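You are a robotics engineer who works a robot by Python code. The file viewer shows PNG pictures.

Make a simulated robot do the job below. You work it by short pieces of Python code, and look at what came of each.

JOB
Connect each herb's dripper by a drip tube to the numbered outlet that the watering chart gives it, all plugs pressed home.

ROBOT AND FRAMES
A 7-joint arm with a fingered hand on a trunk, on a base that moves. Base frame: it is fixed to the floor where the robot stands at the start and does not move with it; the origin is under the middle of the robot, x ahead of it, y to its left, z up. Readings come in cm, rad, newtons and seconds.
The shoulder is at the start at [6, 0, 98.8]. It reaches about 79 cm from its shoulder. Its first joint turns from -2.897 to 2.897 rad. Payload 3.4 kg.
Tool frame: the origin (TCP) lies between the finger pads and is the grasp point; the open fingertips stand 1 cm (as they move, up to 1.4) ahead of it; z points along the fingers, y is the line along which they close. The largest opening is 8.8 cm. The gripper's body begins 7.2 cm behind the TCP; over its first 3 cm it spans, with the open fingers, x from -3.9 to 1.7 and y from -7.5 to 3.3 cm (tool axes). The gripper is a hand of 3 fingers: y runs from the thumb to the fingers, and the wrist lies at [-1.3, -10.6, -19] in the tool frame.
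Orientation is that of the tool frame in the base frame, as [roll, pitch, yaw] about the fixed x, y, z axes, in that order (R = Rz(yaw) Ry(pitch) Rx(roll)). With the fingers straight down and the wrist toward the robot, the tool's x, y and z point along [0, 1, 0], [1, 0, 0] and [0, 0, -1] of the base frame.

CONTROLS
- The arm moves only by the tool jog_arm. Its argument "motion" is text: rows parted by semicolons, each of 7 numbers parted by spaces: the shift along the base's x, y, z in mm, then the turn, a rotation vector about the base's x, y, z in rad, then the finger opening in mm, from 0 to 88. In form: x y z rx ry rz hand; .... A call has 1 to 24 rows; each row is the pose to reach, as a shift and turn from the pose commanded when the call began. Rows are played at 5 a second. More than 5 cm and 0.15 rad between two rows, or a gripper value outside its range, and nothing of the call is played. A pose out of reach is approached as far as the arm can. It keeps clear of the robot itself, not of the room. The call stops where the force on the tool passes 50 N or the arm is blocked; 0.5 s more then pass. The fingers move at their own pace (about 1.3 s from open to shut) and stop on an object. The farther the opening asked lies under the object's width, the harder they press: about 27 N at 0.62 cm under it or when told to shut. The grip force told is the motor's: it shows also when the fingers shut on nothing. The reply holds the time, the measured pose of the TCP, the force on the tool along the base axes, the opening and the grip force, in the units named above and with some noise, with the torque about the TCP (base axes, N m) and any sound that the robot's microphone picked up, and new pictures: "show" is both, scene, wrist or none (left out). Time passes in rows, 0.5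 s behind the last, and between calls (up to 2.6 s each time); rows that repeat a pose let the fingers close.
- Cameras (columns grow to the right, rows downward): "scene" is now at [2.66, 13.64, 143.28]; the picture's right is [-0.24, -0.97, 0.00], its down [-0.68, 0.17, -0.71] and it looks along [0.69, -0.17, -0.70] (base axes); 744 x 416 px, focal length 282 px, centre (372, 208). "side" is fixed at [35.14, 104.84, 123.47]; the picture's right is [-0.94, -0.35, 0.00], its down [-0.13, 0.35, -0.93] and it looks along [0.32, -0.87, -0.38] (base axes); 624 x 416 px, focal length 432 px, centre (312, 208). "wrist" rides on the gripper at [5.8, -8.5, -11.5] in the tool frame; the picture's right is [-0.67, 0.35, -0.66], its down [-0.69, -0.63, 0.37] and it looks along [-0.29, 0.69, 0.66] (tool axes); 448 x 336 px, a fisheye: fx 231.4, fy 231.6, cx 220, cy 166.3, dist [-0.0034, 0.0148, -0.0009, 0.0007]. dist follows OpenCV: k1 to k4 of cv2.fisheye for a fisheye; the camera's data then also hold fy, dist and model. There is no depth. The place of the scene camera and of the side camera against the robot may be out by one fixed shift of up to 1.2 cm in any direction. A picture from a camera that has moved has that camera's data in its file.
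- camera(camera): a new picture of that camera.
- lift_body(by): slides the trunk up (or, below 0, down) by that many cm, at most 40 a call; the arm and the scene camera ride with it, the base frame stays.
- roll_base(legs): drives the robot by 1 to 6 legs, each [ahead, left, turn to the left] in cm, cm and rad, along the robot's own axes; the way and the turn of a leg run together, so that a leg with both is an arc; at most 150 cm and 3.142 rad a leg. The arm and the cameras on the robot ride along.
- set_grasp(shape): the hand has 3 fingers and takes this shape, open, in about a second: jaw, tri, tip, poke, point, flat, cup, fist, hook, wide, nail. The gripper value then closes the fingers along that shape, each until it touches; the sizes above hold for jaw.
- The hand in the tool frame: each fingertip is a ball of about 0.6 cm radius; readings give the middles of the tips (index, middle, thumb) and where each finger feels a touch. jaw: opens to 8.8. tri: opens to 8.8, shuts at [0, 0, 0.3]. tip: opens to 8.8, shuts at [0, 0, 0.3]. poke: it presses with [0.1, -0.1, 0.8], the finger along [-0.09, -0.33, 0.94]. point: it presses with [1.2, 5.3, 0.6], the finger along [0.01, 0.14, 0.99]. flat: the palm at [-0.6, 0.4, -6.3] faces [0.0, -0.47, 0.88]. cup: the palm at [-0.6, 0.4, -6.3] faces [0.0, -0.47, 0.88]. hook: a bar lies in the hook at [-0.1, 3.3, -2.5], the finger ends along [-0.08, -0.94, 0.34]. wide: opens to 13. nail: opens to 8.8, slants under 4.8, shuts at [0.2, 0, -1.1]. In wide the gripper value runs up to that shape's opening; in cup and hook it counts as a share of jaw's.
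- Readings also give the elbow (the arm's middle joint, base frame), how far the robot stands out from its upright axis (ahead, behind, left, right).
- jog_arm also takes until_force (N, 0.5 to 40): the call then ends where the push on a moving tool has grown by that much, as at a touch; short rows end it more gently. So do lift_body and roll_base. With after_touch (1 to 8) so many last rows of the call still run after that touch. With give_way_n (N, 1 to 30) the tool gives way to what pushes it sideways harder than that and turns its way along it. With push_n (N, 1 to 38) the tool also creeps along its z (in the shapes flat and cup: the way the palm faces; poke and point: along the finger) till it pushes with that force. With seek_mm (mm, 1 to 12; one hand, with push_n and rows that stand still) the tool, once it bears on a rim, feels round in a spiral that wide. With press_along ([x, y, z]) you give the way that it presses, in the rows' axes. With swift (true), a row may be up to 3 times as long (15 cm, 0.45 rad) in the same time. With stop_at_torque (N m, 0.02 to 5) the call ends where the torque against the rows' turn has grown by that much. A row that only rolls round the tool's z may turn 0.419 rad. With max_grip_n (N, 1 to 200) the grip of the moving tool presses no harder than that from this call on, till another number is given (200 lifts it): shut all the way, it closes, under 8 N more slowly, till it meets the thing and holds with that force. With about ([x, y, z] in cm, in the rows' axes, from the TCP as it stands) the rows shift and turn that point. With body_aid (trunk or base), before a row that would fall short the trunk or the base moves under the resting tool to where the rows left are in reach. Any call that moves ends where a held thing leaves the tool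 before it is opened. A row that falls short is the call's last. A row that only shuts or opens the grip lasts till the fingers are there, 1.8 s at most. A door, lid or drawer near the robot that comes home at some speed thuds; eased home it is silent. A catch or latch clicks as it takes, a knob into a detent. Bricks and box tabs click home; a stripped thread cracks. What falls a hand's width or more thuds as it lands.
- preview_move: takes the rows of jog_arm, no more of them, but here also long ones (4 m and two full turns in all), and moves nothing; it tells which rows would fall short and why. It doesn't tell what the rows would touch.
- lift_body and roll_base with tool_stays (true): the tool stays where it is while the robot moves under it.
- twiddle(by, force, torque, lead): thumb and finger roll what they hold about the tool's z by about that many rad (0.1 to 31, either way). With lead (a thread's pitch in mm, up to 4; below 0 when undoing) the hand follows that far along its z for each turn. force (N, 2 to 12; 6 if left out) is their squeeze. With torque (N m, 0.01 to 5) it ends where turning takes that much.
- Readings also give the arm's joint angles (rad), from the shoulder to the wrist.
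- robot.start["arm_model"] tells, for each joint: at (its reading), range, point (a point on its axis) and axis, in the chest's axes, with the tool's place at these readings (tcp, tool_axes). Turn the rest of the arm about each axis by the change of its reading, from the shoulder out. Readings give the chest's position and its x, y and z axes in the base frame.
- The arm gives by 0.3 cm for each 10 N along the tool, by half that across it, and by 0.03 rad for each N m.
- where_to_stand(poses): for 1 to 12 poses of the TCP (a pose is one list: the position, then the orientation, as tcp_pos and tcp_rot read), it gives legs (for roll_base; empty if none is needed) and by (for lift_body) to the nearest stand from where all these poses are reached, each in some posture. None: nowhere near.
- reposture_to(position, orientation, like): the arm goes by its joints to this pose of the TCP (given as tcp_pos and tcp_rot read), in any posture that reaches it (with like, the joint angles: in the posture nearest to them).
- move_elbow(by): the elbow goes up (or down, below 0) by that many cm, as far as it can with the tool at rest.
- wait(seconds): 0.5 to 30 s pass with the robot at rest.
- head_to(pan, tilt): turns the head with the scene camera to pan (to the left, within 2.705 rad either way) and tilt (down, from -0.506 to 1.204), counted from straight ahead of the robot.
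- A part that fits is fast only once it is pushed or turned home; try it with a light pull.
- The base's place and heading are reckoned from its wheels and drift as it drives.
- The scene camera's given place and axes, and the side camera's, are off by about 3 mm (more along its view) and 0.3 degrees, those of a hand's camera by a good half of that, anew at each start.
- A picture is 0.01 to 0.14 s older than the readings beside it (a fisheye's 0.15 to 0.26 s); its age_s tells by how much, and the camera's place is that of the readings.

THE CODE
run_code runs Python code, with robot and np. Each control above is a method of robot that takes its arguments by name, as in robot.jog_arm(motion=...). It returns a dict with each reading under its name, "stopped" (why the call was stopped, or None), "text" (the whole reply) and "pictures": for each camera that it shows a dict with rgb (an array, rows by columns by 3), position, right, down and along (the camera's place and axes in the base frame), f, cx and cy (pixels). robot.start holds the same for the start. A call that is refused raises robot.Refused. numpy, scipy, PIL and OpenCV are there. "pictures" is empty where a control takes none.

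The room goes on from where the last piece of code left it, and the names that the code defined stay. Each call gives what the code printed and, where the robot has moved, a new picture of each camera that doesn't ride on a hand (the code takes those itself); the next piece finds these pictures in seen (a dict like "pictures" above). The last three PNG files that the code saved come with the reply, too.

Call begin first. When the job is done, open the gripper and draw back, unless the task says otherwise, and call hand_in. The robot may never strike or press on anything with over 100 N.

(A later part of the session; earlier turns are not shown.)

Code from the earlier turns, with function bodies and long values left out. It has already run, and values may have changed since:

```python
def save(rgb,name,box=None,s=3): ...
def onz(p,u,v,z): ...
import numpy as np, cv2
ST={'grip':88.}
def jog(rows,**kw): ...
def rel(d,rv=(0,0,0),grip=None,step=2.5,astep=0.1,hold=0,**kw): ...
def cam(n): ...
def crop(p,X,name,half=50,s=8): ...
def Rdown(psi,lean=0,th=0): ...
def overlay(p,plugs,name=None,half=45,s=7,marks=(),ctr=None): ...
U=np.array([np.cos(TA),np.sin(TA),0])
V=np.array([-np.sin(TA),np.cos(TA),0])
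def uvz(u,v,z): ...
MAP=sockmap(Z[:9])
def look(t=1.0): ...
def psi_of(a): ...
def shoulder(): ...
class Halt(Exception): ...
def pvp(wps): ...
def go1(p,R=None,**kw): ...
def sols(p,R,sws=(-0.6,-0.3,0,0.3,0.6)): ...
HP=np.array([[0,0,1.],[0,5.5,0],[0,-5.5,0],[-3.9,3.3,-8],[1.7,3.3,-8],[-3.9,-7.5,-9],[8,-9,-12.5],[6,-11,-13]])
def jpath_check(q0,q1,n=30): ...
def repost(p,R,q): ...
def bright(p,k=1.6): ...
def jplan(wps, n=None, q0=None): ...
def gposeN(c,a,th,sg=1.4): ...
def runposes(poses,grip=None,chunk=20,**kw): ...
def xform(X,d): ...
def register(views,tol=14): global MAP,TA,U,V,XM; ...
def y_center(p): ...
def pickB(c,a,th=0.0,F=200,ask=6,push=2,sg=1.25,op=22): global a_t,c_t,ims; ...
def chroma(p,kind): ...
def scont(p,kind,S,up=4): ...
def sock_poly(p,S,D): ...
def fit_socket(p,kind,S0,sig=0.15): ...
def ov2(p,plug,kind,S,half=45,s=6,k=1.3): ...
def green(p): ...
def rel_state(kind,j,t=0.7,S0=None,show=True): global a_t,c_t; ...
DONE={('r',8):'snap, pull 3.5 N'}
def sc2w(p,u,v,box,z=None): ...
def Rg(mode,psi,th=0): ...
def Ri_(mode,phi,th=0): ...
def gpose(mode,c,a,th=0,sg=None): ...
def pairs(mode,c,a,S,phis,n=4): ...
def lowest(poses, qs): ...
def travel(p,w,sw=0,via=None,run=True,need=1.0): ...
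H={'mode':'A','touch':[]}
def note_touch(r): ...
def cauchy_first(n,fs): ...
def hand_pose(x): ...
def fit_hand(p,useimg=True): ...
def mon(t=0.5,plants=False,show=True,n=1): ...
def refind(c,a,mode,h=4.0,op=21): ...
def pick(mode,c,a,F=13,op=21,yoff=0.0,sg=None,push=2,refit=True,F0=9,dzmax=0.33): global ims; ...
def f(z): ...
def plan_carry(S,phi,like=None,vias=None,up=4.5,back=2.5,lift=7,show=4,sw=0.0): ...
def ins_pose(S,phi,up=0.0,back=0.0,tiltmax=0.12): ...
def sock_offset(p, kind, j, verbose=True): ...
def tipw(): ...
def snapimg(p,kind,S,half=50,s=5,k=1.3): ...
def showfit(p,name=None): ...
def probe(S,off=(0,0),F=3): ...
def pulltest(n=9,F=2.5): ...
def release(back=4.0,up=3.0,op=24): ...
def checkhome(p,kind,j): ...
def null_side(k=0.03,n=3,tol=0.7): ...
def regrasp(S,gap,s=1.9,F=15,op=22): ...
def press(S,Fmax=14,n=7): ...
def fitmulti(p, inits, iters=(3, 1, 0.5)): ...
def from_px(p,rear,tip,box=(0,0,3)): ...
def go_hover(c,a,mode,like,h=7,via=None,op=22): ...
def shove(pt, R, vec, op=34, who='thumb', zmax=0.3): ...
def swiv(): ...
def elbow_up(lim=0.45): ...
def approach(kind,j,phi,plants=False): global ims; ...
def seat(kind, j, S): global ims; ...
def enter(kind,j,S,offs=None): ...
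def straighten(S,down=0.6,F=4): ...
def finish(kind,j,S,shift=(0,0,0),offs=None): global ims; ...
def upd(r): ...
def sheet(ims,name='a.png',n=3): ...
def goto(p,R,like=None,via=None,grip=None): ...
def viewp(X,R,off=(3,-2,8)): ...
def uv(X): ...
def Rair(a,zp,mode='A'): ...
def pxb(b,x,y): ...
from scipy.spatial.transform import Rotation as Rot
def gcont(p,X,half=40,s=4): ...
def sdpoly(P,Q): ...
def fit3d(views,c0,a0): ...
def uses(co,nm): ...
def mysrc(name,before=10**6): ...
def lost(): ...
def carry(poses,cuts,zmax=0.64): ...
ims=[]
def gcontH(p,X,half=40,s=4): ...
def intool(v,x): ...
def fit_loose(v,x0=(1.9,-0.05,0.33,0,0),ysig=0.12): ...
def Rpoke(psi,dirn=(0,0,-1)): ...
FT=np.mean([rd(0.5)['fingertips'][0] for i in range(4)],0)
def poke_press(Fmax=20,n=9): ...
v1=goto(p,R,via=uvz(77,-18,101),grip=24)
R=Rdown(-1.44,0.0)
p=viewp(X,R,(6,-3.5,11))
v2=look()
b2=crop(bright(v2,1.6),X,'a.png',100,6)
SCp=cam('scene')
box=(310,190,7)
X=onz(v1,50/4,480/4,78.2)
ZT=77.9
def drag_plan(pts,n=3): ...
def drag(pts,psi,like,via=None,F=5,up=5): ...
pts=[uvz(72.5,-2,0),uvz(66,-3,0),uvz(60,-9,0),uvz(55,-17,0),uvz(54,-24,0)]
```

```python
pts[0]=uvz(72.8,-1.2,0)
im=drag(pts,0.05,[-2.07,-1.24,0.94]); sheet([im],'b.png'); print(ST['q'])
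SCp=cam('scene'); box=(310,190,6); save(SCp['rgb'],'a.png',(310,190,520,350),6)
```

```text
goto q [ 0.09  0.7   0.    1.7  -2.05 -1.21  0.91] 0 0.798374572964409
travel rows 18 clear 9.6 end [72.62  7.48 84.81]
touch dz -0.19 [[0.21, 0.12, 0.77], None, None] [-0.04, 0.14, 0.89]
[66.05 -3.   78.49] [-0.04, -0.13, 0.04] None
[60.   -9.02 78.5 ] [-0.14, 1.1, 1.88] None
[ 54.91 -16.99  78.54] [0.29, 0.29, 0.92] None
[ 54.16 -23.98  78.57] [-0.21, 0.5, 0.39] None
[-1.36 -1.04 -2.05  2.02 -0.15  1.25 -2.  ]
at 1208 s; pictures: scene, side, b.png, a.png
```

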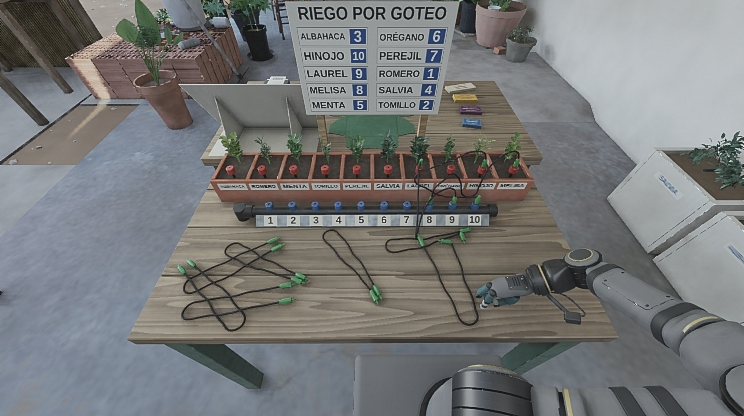

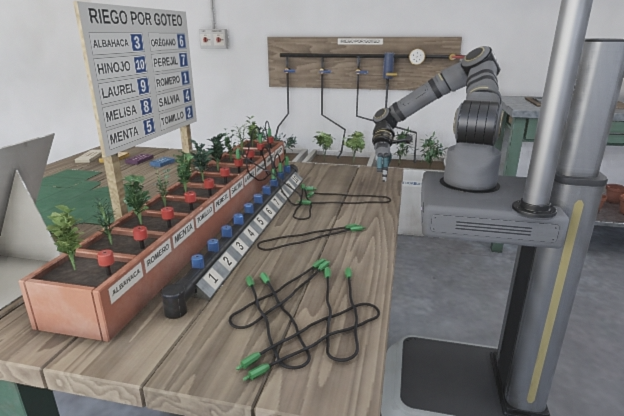

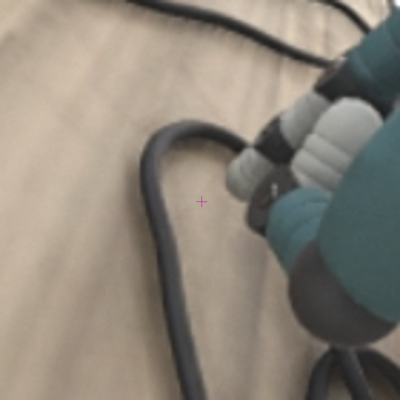

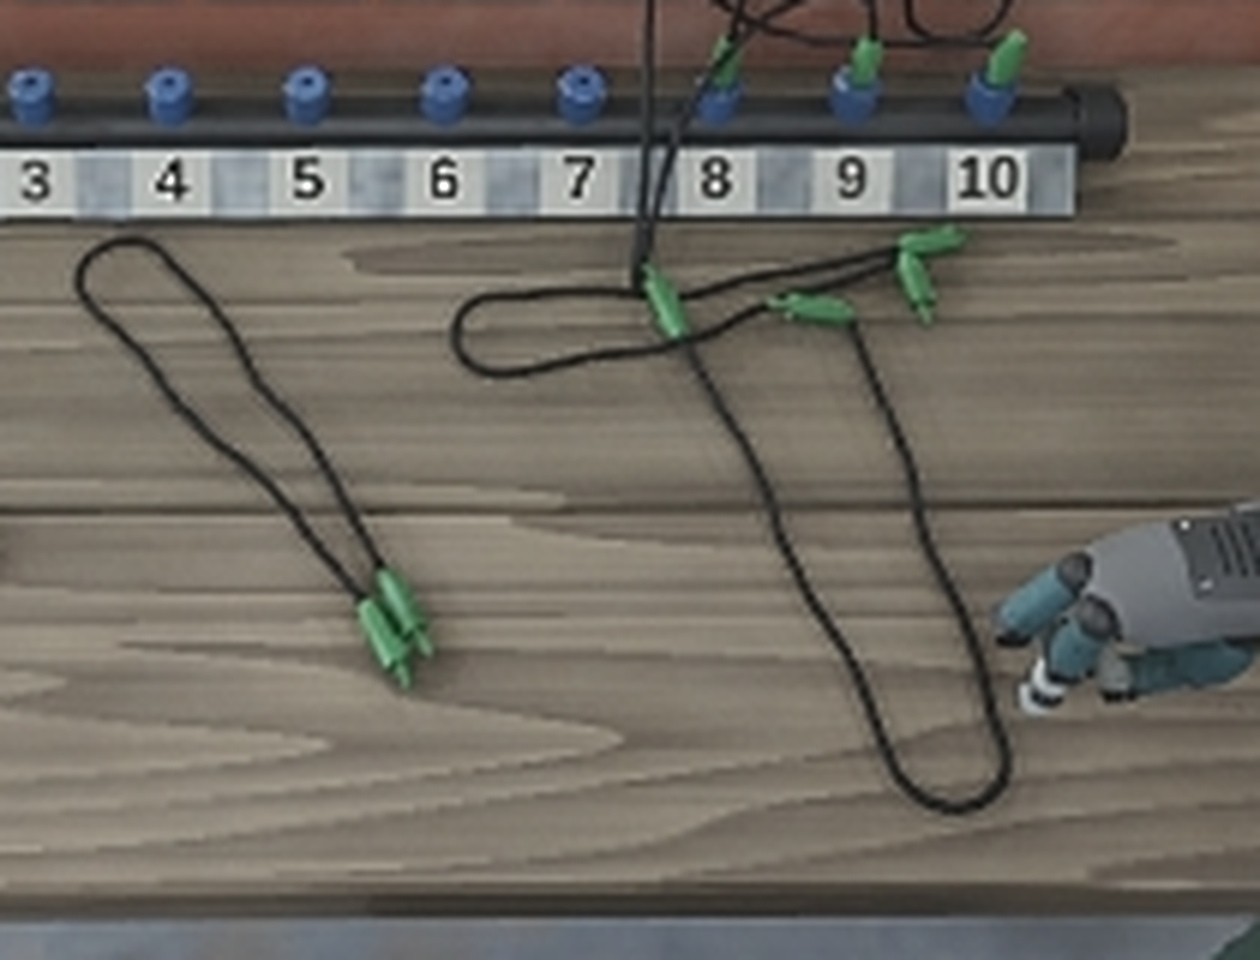

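```python
rel([0,0,8]+U*6); elbow_up()
r=robot.set_grasp(shape='jaw'); ST['grip']=88; jog([[0,0,0,0,0,0,24]]*3); look(); print(ST['q'],ST['r']['fingertips'],shoulder())
P1=from_px(SCp,(685,335),(645,265),box); P2=from_px(SCp,(852,317),(772,303),box)
for nm,(c,a) in (('P1',P1),('P2',P2)):
    print(nm,uv(c),np.degrees(psi_of(a)))
    o=pairs('A',c,a,MAP['b'][5],[0.1,0.3,-0.1],n=3)
    o=pairs('A',c,a,MAP['r'][7],[0.1,0.3],n=2)
```

```text
swivel 0.32 [-1.9  -0.57 -2.52  1.84  0.45  1.47 -2.26]
[-1.9  -0.57 -2.52  1.84  0.45  1.47 -2.26] [[0.5, 1.76, 0.39], [-0.98, 1.77, 0.43], [0.0, -1.82, 0.2]] [ 33.32  -9.79 103.51]
P1 [ 77.2  -12.05  78.57] 26.706825281353044
A 2.24 phi 0.1 g [ 0.17  0.97  0.    1.31  0.58  1.27 -2.37] 0 i [-0.54  1.07 -0.    1.68 -2.03  1.39 -1.92]
A 2.31 phi 0.1 g [ 0.44  1.02  0.41  1.31  0.23  1.2  -2.18] 0.35 i [-0.54  1.07 -0.    1.68 -2.03  1.39 -1.92]
A 2.34 phi -0.1 g [ 0.17  0.97  0.    1.31  0.58  1.27 -2.37] 0 i [-0.59  1.15 -0.    1.48 -1.78  1.46 -2.07]
wd grasp 49.6 49.4 ins [43.8, 41.0, 47.3]
A 2.88 phi 0.1 g [ 0.44  1.02  0.41  1.31  0.23  1.2  -2.18] 0.35 i [ 0.02  0.96  0.    1.59 -2.53  1.07 -1.9 ]
A 2.89 phi 0.1 g [ 0.17  0.97  0.    1.31  0.58  1.27 -2.37] 0 i [ 0.02  0.96  0.    1.59 -2.53  1.07 -1.9 ]
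wd grasp 49.6 49.4 ins [45.3, 44.3]
P2 [ 75.88 -18.58  78.57] 84.62029550607944
A 3.15 phi 0.1 g [ 0.29  1.25  0.37  0.84 -0.25  1.74 -2.94] 0.35 i [-0.54  1.07 -0.    1.68 -2.03  1.39 -1.92]
A 3.19 phi -0.1 g [ 0.29  1.25  0.37  0.84 -0.25  1.74 -2.94] 0.35 i [-0.59  1.15 -0.    1.48 -1.78  1.46 -2.07]
A 3.72 phi 0.3 g [ 0.29  1.25  0.37  0.84 -0.25  1.74 -2.94] 0.35 i [-0.46  1.02 -0.    1.82 -2.32  1.37 -1.79]
wd grasp 55.0 54.9 ins [43.8, 41.0, 47.3]
A 3.92 phi 0.1 g [ 0.29  1.25  0.37  0.84 -0.25  1.74 -2.94] 0.35 i [ 0.02  0.96  0.    1.59 -2.53  1.07 -1.9 ]
A 4.47 phi 0.1 g [-0.03  1.25 -0.37  0.84 -2.79 -1.76 -0.05] -0.35 i [ 0.02  0.96  0.    1.59 -2.53  1.07 -1.9 ]
wd grasp 55.0 54.9 ins [45.3, 44.3]
at 1216 s; pictures: scene, side
```

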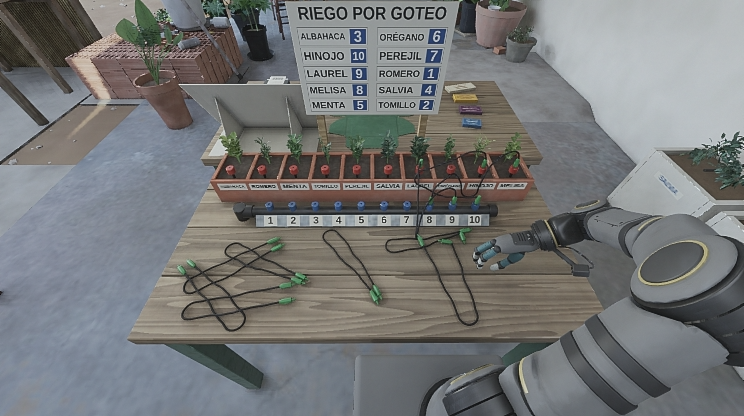

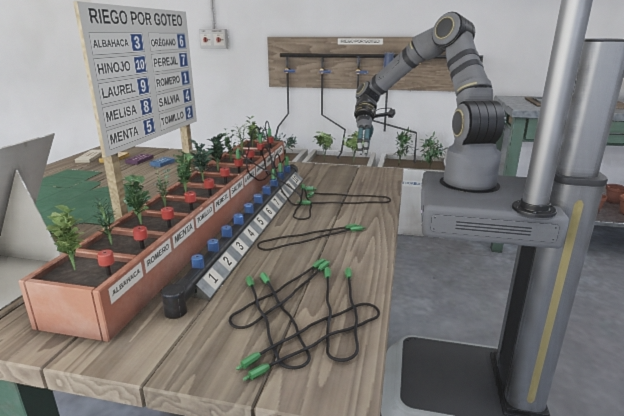

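```python
print(mysrc('repost'),mysrc('jpath_check'),mysrc('elbow_up'))
c,a=P1; R=Rg('A',psi_of(a))
go1(uvz(70,-15,106),R); print(ST['q'],[(s[0],s[1]) for s in sols(ST['p'],R,(0,))])
```

```text
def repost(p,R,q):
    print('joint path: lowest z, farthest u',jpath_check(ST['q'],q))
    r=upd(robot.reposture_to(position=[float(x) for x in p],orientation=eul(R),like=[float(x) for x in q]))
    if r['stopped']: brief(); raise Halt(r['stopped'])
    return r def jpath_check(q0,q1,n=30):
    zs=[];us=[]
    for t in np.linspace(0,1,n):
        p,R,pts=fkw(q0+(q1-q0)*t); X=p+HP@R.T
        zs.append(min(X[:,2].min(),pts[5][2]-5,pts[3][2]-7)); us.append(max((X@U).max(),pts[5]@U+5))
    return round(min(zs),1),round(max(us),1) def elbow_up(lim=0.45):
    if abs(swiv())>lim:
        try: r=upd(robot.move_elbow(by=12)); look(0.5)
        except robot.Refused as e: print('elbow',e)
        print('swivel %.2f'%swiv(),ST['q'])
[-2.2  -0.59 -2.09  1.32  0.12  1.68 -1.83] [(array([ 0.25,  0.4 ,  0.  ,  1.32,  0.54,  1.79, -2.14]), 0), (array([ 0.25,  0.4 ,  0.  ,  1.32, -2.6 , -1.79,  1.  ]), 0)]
at 1218 s; pictures: scene, side
```

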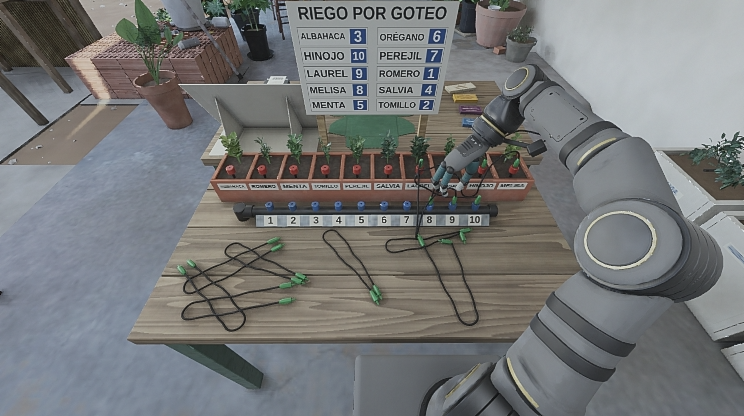

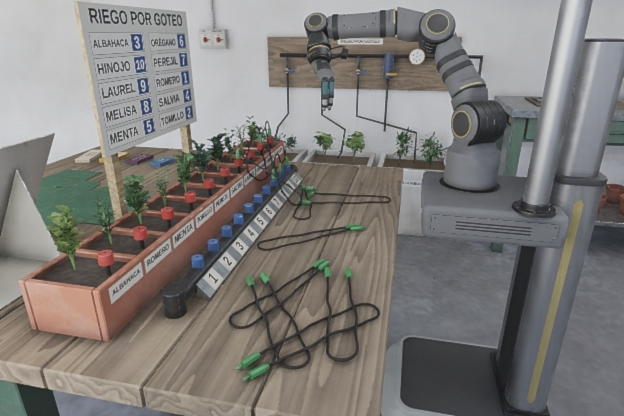

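```python
q=sols(ST['p'],R,(0,))[0][0]; lz,fu=jpath_check(ST['q'],q); print(lz,fu)
if lz>97 and fu<100:
    repost(ST['p'].copy(),R,q); look(); print(ST['q'])
    hp=c+a*1.5+[0,0,8]-U*1.5; print(uv(hp))
    go1(hp,R,grip=22); va=look()
    crop(bright(va,1.4),c,'a.png',70,7); print(ST['q'])
```

```text
105.1 79.9
joint path: lowest z, farthest u (np.float64(105.1), np.float64(79.9))
[ 0.24  0.4   0.    1.31  0.54  1.79 -2.13]
[ 77.11 -11.54  86.57]
[ 0.18  0.85  0.05  1.24  0.53  1.41 -2.23]
at 1227 s; pictures: scene, side, a.png
```

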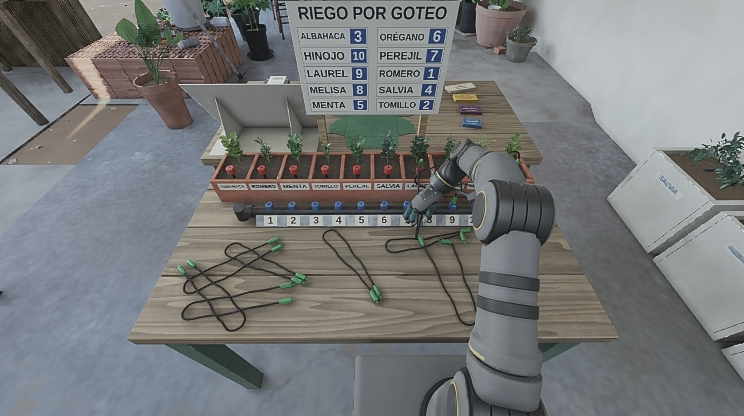

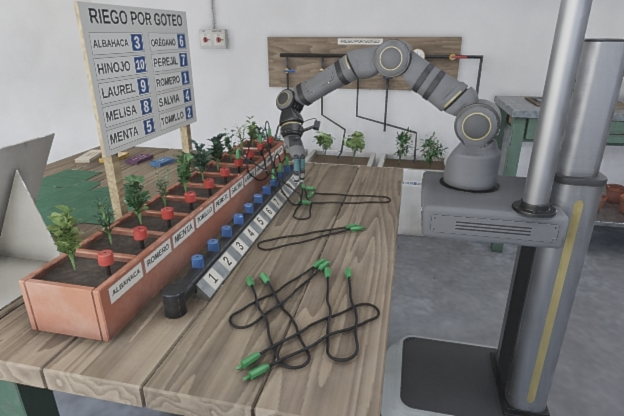

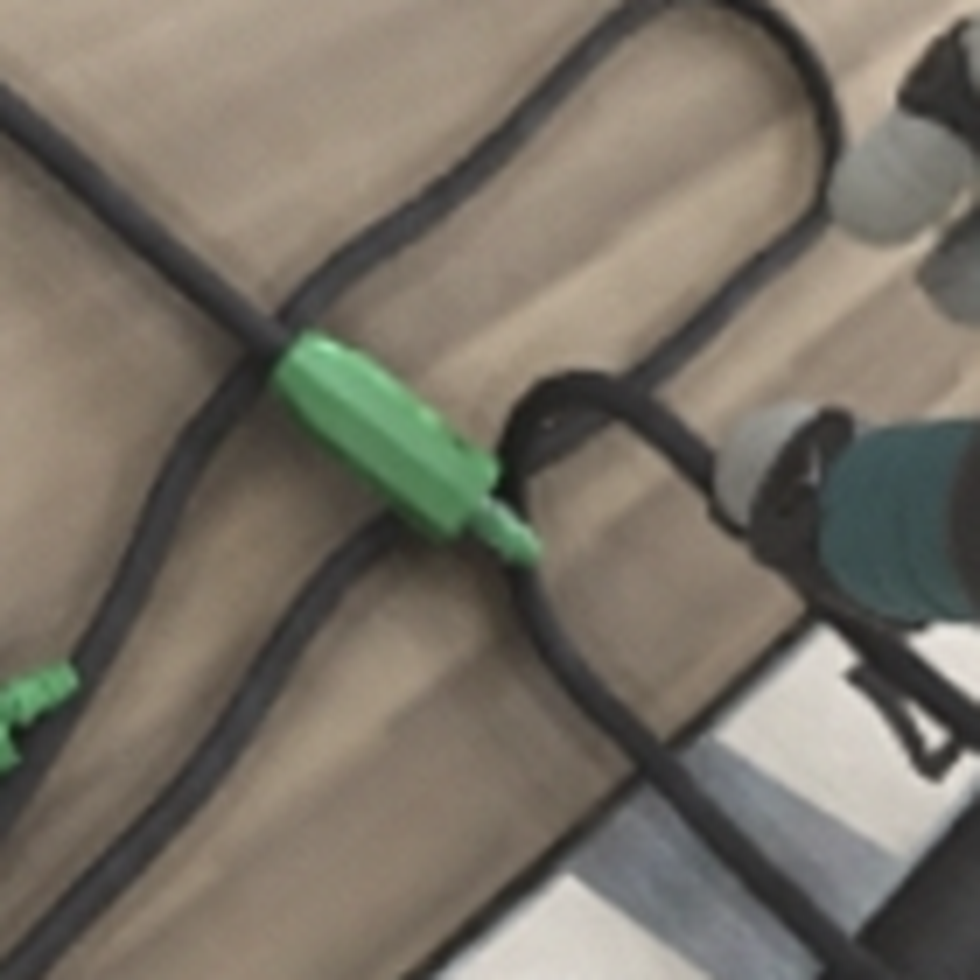

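```python
def safeview(p):
    assert p@U<78.5 or p[2]>=96, 'view too close: %s'%uv(p)
R2=Rg('A',psi_of(a)-1.0); p2=viewp(c,R2,(2,-1,9)); p2=p2-U*max(0,p2@U-77.5); print(uv(p2)); safeview(p2)
go1(p2,R2); vb=look()
c,a=fit3d([va,vb],c+[0,0,0.5],a); print(uv(c),uv(a))
R=Rair(a,(0,0,-1)); gp=c-R@np.array([-1.72,-0.03,0.33])
marks=[gp+R@np.array(x) for x in ([0,-1.8,0.3],[0.5,1.75,0.3],[-0.9,1.75,0.3],[0,-1.8,1.0],[0.5,1.75,1.0],[-0.9,1.75,1.0])]
print([uv(m) for m in marks[3:]])
sheet([overlay(bright(v,1.3),[(c,a)],None,half=45,s=6,marks=marks) for v in (va,vb)],'a.png')
```

```text
[ 77.5  -12.47  87.57]
fit3d shift [-0.09 -0.55 -0.18  0.03 -0.05  0.41] med res 0.25
[ 77.04 -12.58  78.89] [0.95 0.32 0.06]
[array([ 76.01, -14.8 ,  78.13]), array([ 74.4 , -11.59,  78.1 ]), array([ 75.73, -11.14,  78.18])]
at 1231 s; pictures: scene, side, a.png
```

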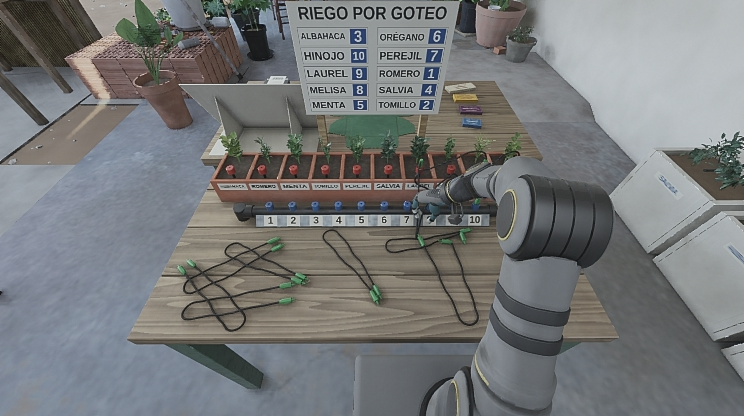

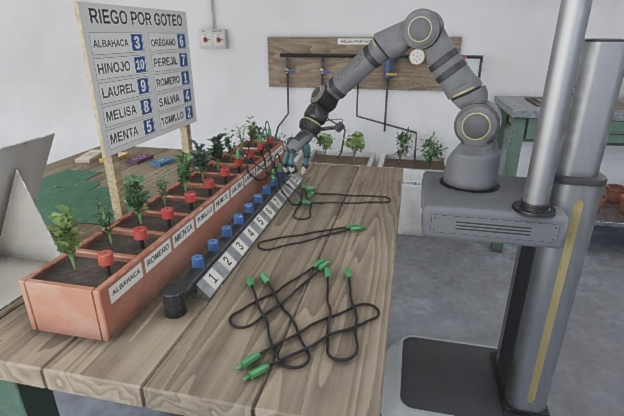

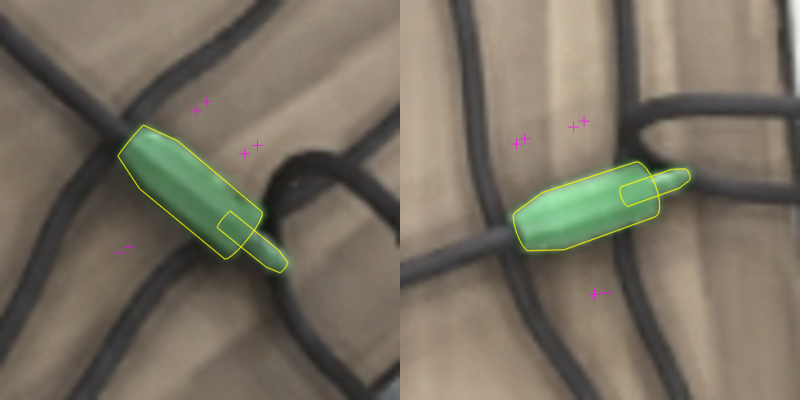

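```python
def airpick(c,a,R,s=1.75,zt=0.33,op=21,mode='A',lift=1.3,F=12):
    global ims
    sg=-1 if mode=='A' else 1
    gp=c-R@np.array([sg*s,-0.05,zt])
    go1(gp-R[:,2]*3.5,R,grip=op); go1(gp-R[:,2]*1.0,R,step=1.2); v=look()
    go1(gp,R,step=0.3,until_force=2.0); v8=look(0.7); e=gp-ST['p']
    if np.linalg.norm(e)>0.08: rel(e*0.8,until_force=2.0); v8=look(0.7)
    print('in tool',R.T@(c-ST['p']),ST['r'].get('touch'),ST['r']['mean force'])
    ims=[overlay(bright(v8,1.3),[(c,a)],None,half=36,s=6)]
    r=jog([[0,0,0,0,0,0,4]]*2,max_grip_n=9); print('shut',r['width'],r.get('touch'))
    if r['width']<0.45: jog([[0,0,0,0,0,0,24]]*3); sheet(ims); raise Halt('no hold')
    H.update(mode=mode,touch=[],x=np.array([s,-0.1,zt,0.02,0.]),snap=False); note_touch(r)
    r=rel([0,0,lift],step=0.5,grip=0); note_touch(r); mon(0.5); lost()
    r=jog([[0,0,0,0,0,0,0]]*2,max_grip_n=F); note_touch(r); mon(0.5,n=2); lost()
airpick(c,a,R,s=1.8,zt=0.32)
sheet(ims+[showfit(ST['w'])],n=4); print(ST['q'])
S=MAP['b'][5]
poses=plan_carry(S,0.1,like=np.array([-2.03,1.39,-1.92]),lift=5,vias=[uvz(70,-8,92),uvz(74,-4,95)],show=3)
```

```text
in tool [-1.82  0.1   0.44] None [0.16, -0.18, 0.28]
shut 0.91 [[0.51, 0.62, 0.36], [-0.89, 0.44, 0.3], [0.07, -0.56, 0.16]]
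t 1242 w 0.97 g 8.4 x [ 1.86 -0.01  0.28  0.06  0.06  0.17] tip [-2.93 -0.19  0.11] (0.19, 54, np.float64(-0.02), np.float64(0.08)) 
t 1244 w 0.77 g 12.4 x [ 1.88 -0.05  0.28  0.03  0.05  0.13] tip [-2.96 -0.14  0.13] (0.2, 54, np.float64(-0.06), np.float64(0.02)) 
[ 0.25  0.89  0.08  1.4   0.56  1.22 -2.4 ]
0 [76.37 -3.95 82.02] plug [0.91 0.4  0.12] low 81.0 [ 0.25  0.83  0.08  1.44  0.56  1.22 -2.4 ]
3 [75.67 -3.4  86.13] plug [0.85 0.5  0.14] low 85.1 [ 0.21  0.68  0.09  1.51  0.46  1.23 -2.38]
6 [73.72 -1.89 88.33] plug [0.66 0.75 0.02] low 86.5 [ 0.04  0.58  0.09  1.55  0.18  1.25 -2.33]
9 [71.76 -0.37 90.53] plug [ 0.42  0.89 -0.16] low 87.9 [-0.16  0.49  0.09  1.64 -0.11  1.27 -2.28]
12 [70.84  1.13 92.33] plug [ 0.17  0.91 -0.37] low 89.2 [-0.35  0.44  0.09  1.72 -0.39  1.29 -2.23]
15 [72.    2.62 93.33] plug [-0.    0.82 -0.58] low 90.2 [-0.51  0.47  0.07  1.76 -0.68  1.31 -2.18]
18 [73.16  4.1  94.33] plug [-0.11  0.64 -0.76] low 91.6 [-0.63  0.51  0.05  1.83 -0.96  1.33 -2.13]
21 [74.92  5.37 94.63] plug [-0.15  0.43 -0.89] low 91.5 [-0.69  0.57  0.03  1.9  -1.25  1.35 -2.08]
24 [77.89  6.19 93.52] plug [-0.14  0.23 -0.96] low 89.9 [-0.67  0.7   0.02  1.91 -1.53  1.38 -2.03]
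27 [80.85  7.02 92.41] plug [-0.09  0.07 -0.99] low 87.3 [-0.62  0.8   0.01  1.9  -1.82  1.4  -1.98]
29 [82.83  7.57 91.67] plug [-0.05 -0.   -1.  ] low 85.2 [-0.56  0.87 -0.    1.88 -2.01  1.41 -1.94]
clear 4.8
every row is in reach
at 1244 s; pictures: scene, side, a.png
```

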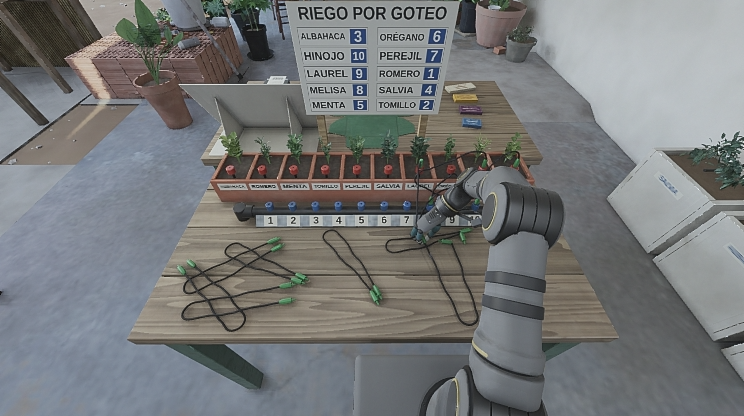

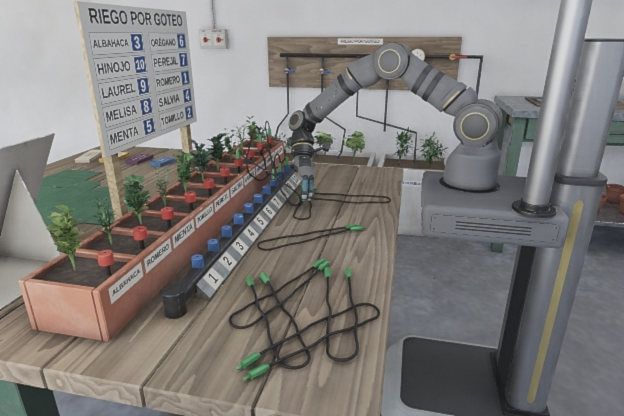

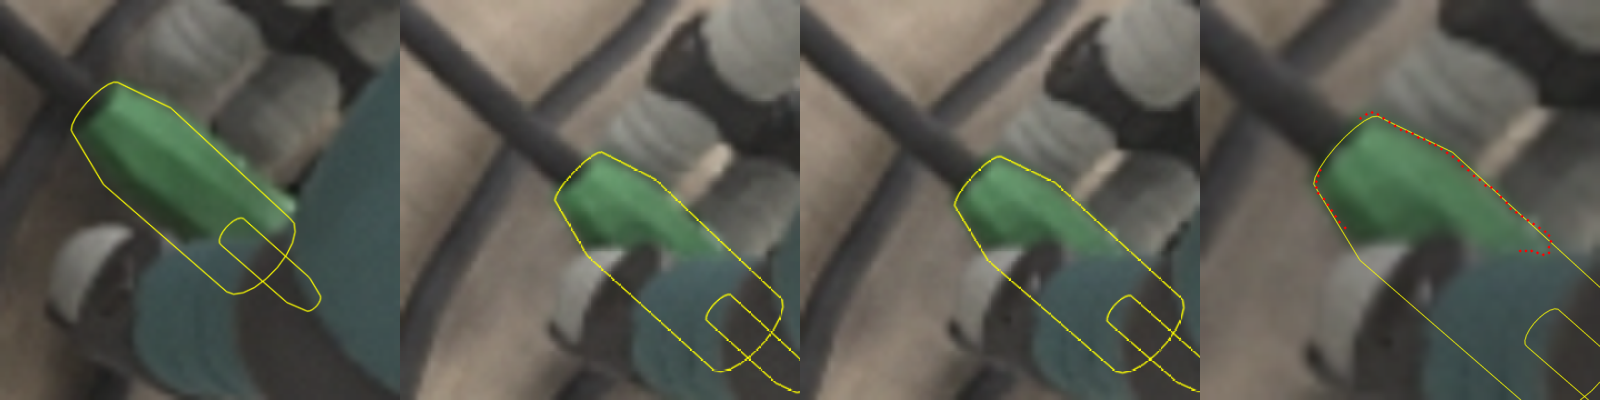

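```python
ims=[]
carry(poses,[10,20]); print(ST['q'])
save(bright(ST['w'],1.2)['rgb'],'b.png',None,2)
ims=[]
S=approach('b',5,0.1)
sheet(ims,n=4); crop(cam('side'),S,'c.png',20,20)
```

```text
t 1247 w 0.82 g 12.2 x [ 1.82 -0.04  0.23  0.04  0.06  0.14] tip [-2.9  -0.15  0.05] (0.22, 54, np.float64(-0.06), np.float64(0.04)) 
t 1251 w 0.87 g 12.2 x [ 1.94 -0.04  0.21  0.05  0.01  0.15] tip [-3.02 -0.21  0.18] (0.15, 51, np.float64(-0.05), np.float64(0.05)) 
t 1254 w 0.87 g 12.3 x [ 1.99 -0.05  0.25  0.04  0.02 -0.03] tip [-3.07 -0.17  0.18] (0.24, 57, np.float64(-0.06), np.float64(0.04)) 
[-0.81  0.9  -0.27  1.88 -1.87  1.26 -1.88]
t 1255 w 0.87 g 12.6 x [ 1.98 -0.06  0.25  0.03 -0.04  0.03] tip [-3.06 -0.15  0.36] (0.27, 56, np.float64(-0.07), np.float64(0.02)) 
   offset [-0.03  0.06 -0.07] holes ['b5'] outlines ['b5'] 0.24
t 1258 w 0.87 g 11.9 x [ 1.95 -0.06  0.26  0.02 -0.02  0.11] tip [-3.03 -0.12  0.32] (0.38, 54, np.float64(-0.07), np.float64(0.0)) 
   offset [-0.09  0.16  0.  ] holes [] outlines ['b5', 'b6', 'r4'] 0.55
tip-S [-0.07 -0.01  0.69] plug axis [-0.02 -0.01 -1.  ] F [0.08, 0.0, -0.36]
at 1258 s; pictures: scene, side, b.png, a.png, c.png
```

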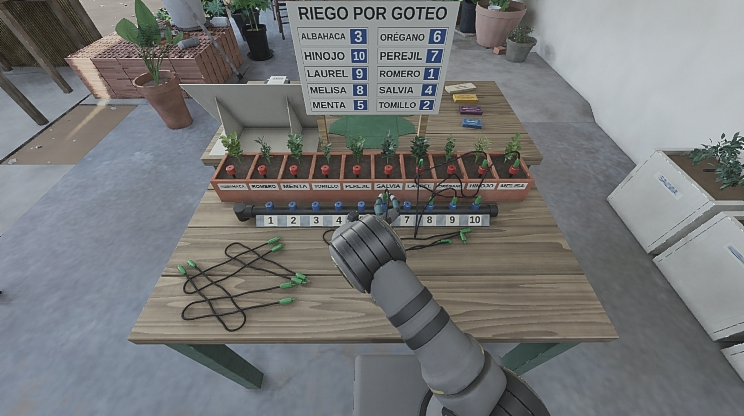

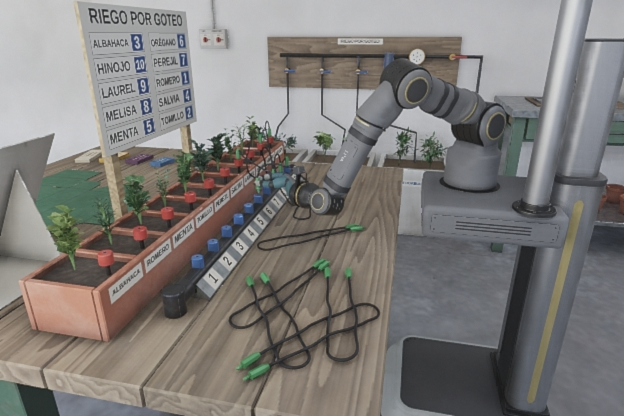

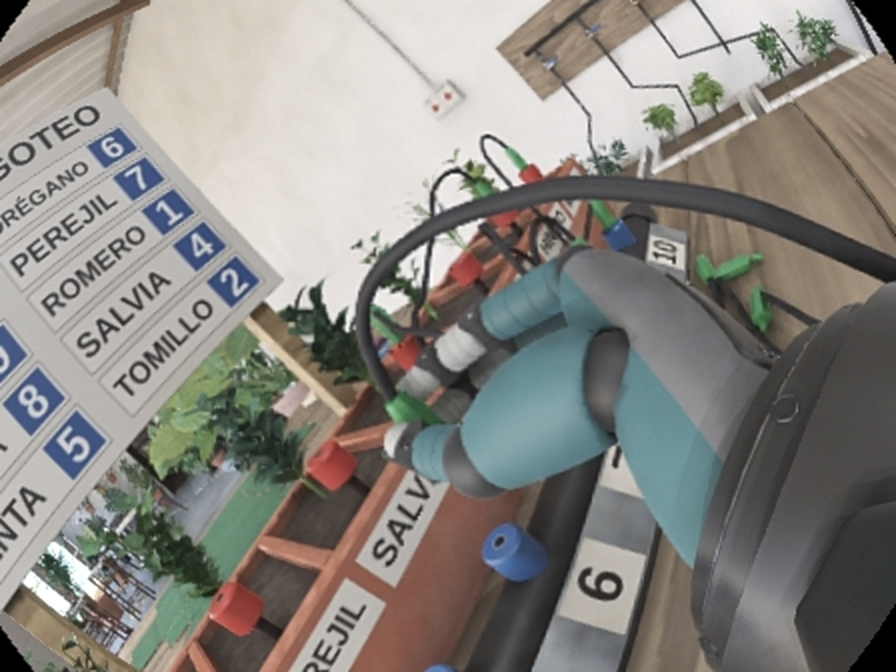

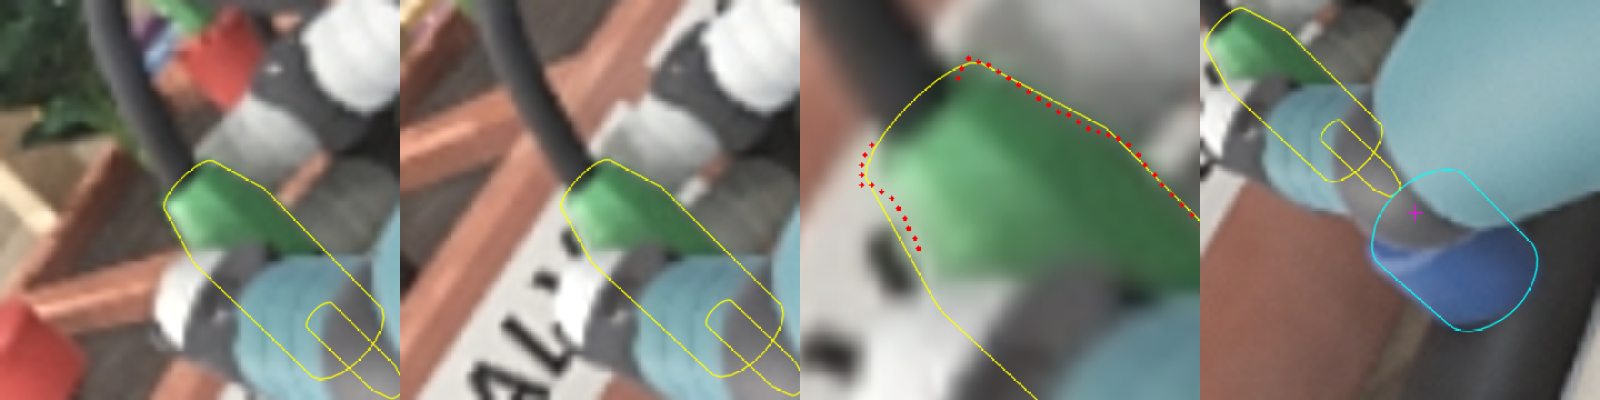

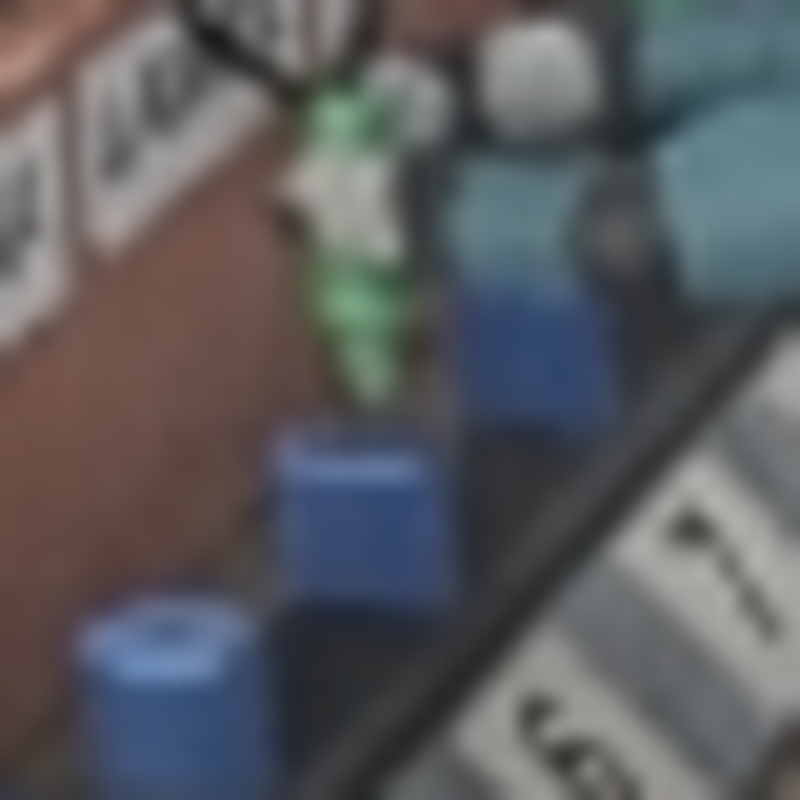

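```python
finish('b',5,S,shift=U*0.14+V*0.05)
print(DONE[('b',5)])
save(bright(ST['w'],1.2)['rgb'],'b.png',None,2)
```

```text
probe off [0. 0.] -> tip-S [-0.03  0.06 -0.42] F [0.56, -1.05, -0.08] w 0.88 stopped  
  straighten by [-0.04 -0.07]
t 1264 w 0.88 g 12.1 x [ 1.97 -0.05  0.27  0.02 -0.05  0.13] tip [-3.04 -0.11  0.42] (0.24, 52, np.float64(-0.06), np.float64(0.0)) 
  tip-S [ 0.05 -0.13 -0.5 ] axis [ 0.01 -0.   -1.  ] [0.31, -0.55, 1.31]
  side force [ 0.27 -0.56 -0.94]
  press [ 0.96 -0.93  2.99] depth 0.62 0.79 [] 
  press [ 0.53 -0.62  6.73] depth 0.70 0.71 [] 
  press [ 0.06 -0.9   9.14] depth 0.71 0.64 [] 
  press [ 0.22  0.   11.67] depth 0.85 0.7 [] 
   ** heard snap 1272.7
  press [-0.96  0.36 11.08] depth 1.13 0.7 ['snap'] 
pull -5.54 steps 2
gap of b 5 = -0.24
snap, pull -5.5, gap -0.24
at 1281 s; pictures: scene, side, c.png, b.png
```

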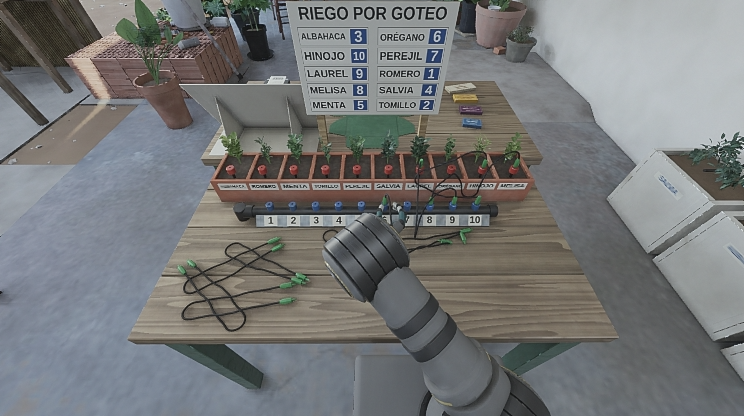

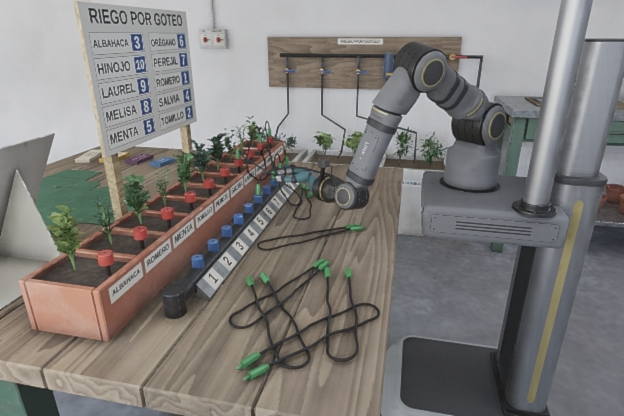

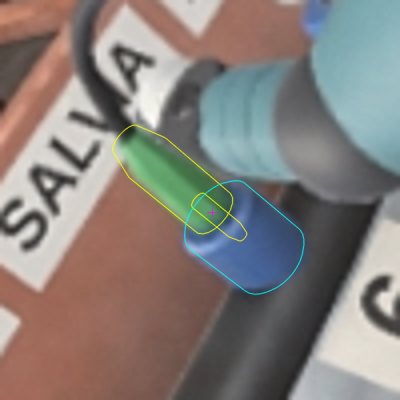

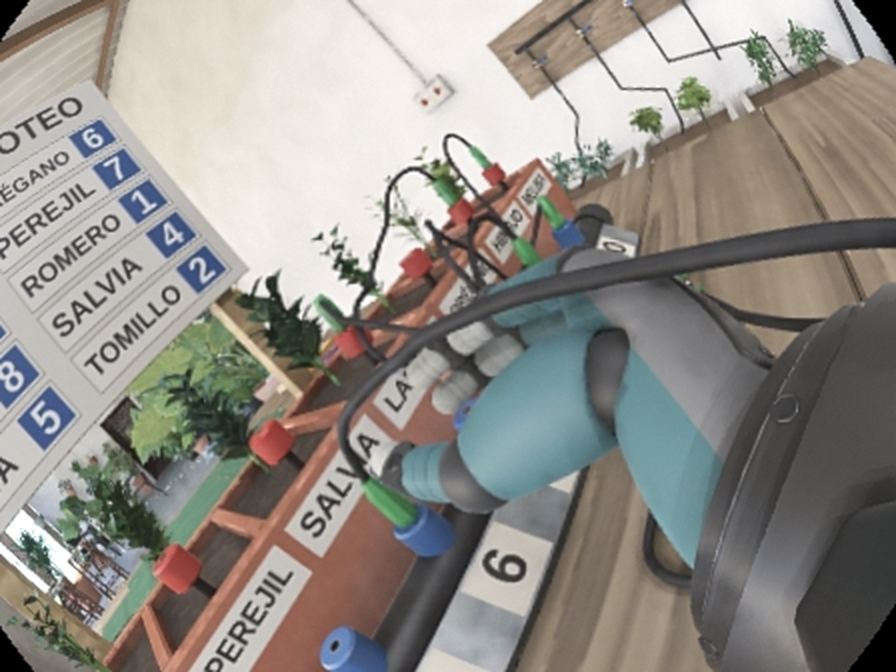

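```python
rel(V*11-U*3+np.array([0,0,1.]),step=1.5,until_force=5); w=look()
save(bright(w,1.2)['rgb'],'b.png',None,2); sd=cam('side'); save(sd['rgb'],'c.png',(230,130,410,280),7)
```

```text
at 1287 s; pictures: scene, side, b.png, c.png
```

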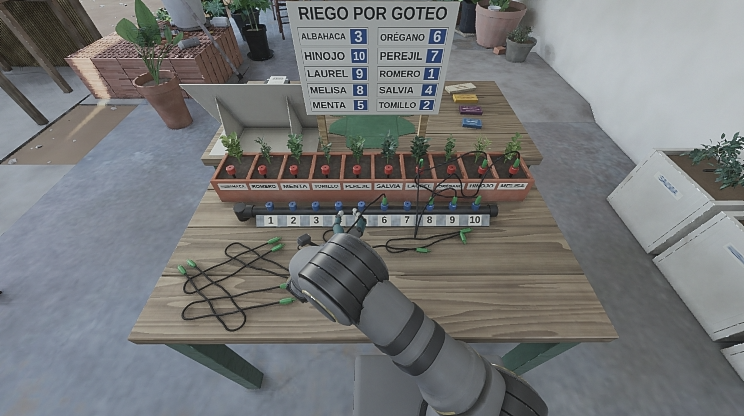

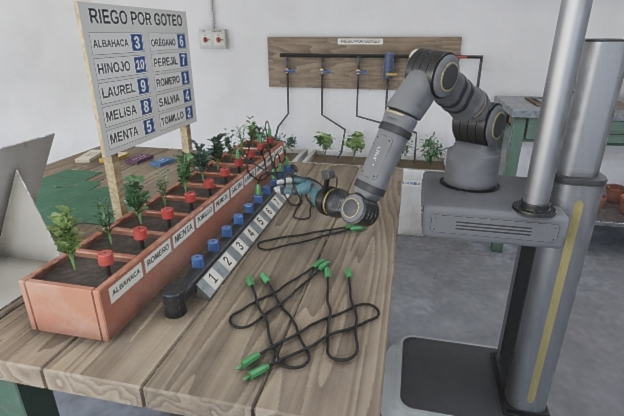

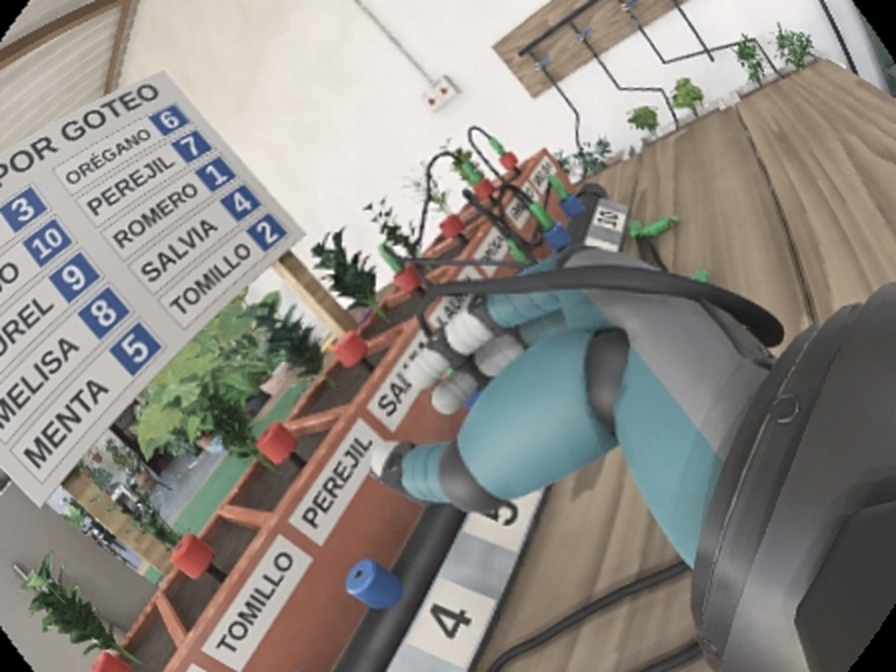

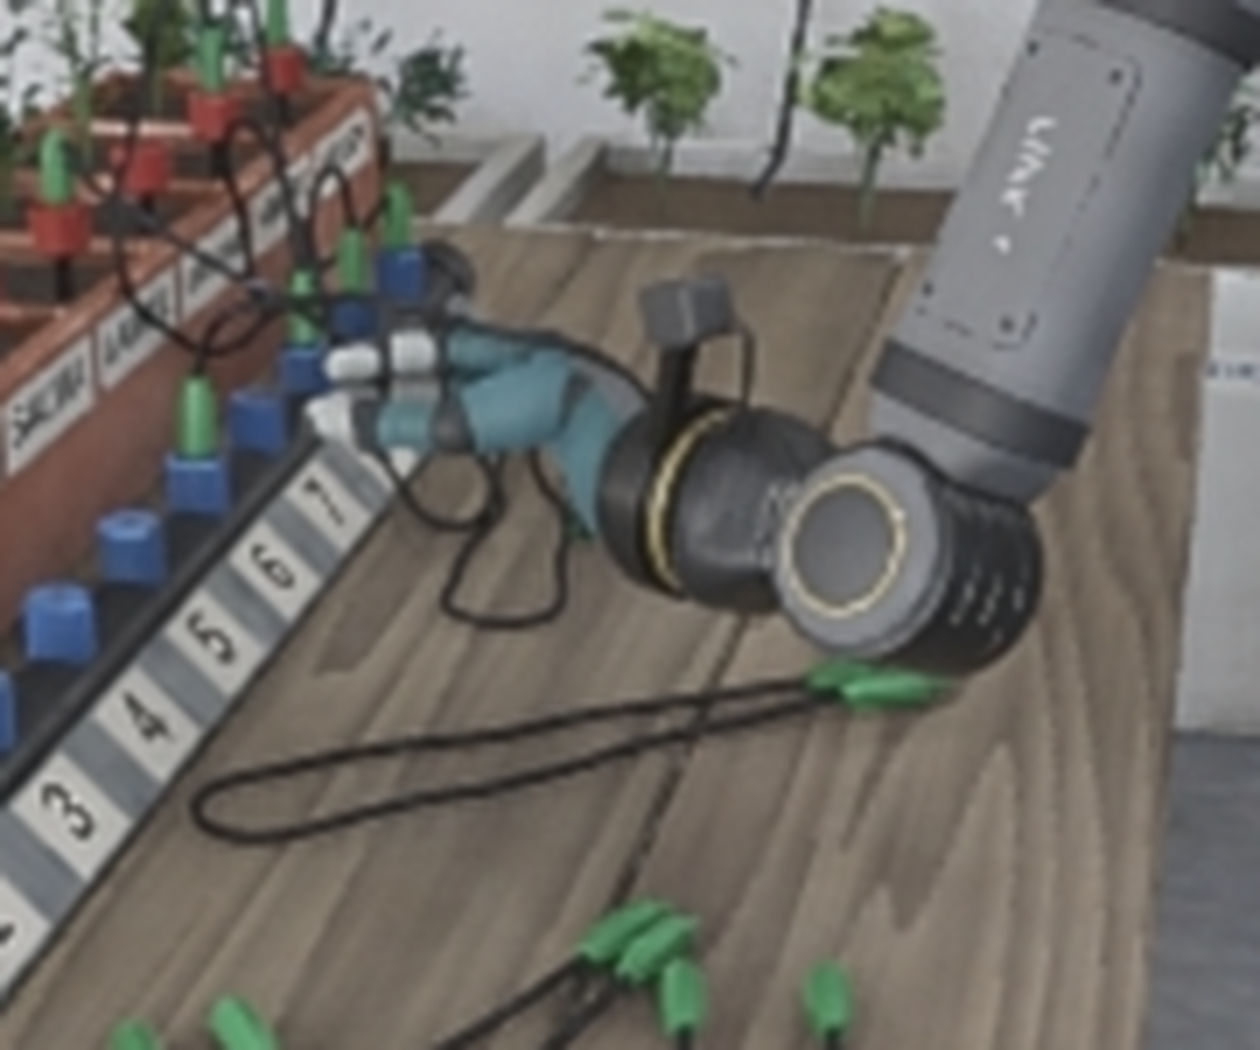

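```python
R=ST['R']@Rot.from_rotvec([0,0,1.0]).as_matrix()@Rot.from_rotvec([0,0,0]).as_matrix(); p=ST['p']+V*4-U*2+[0,0,1.0]
print(pvp([(p,R)]), uv(p), (p+HP@R.T)[:,2].min())
go1(p,R); w=look(); print(ST['q'])
save(bright(w,1.2)['rgb'],'b.png',None,2); sd=cam('side'); save(sd['rgb'],'c.png',(230,130,410,280),7)
```

```text
every row is in reach [74.66 11.95 91.59] 87.02122833138887
[-0.87  0.6   0.05  1.89 -1.47  0.95 -1.51]
at 1291 s; pictures: scene, side, b.png, c.png
```

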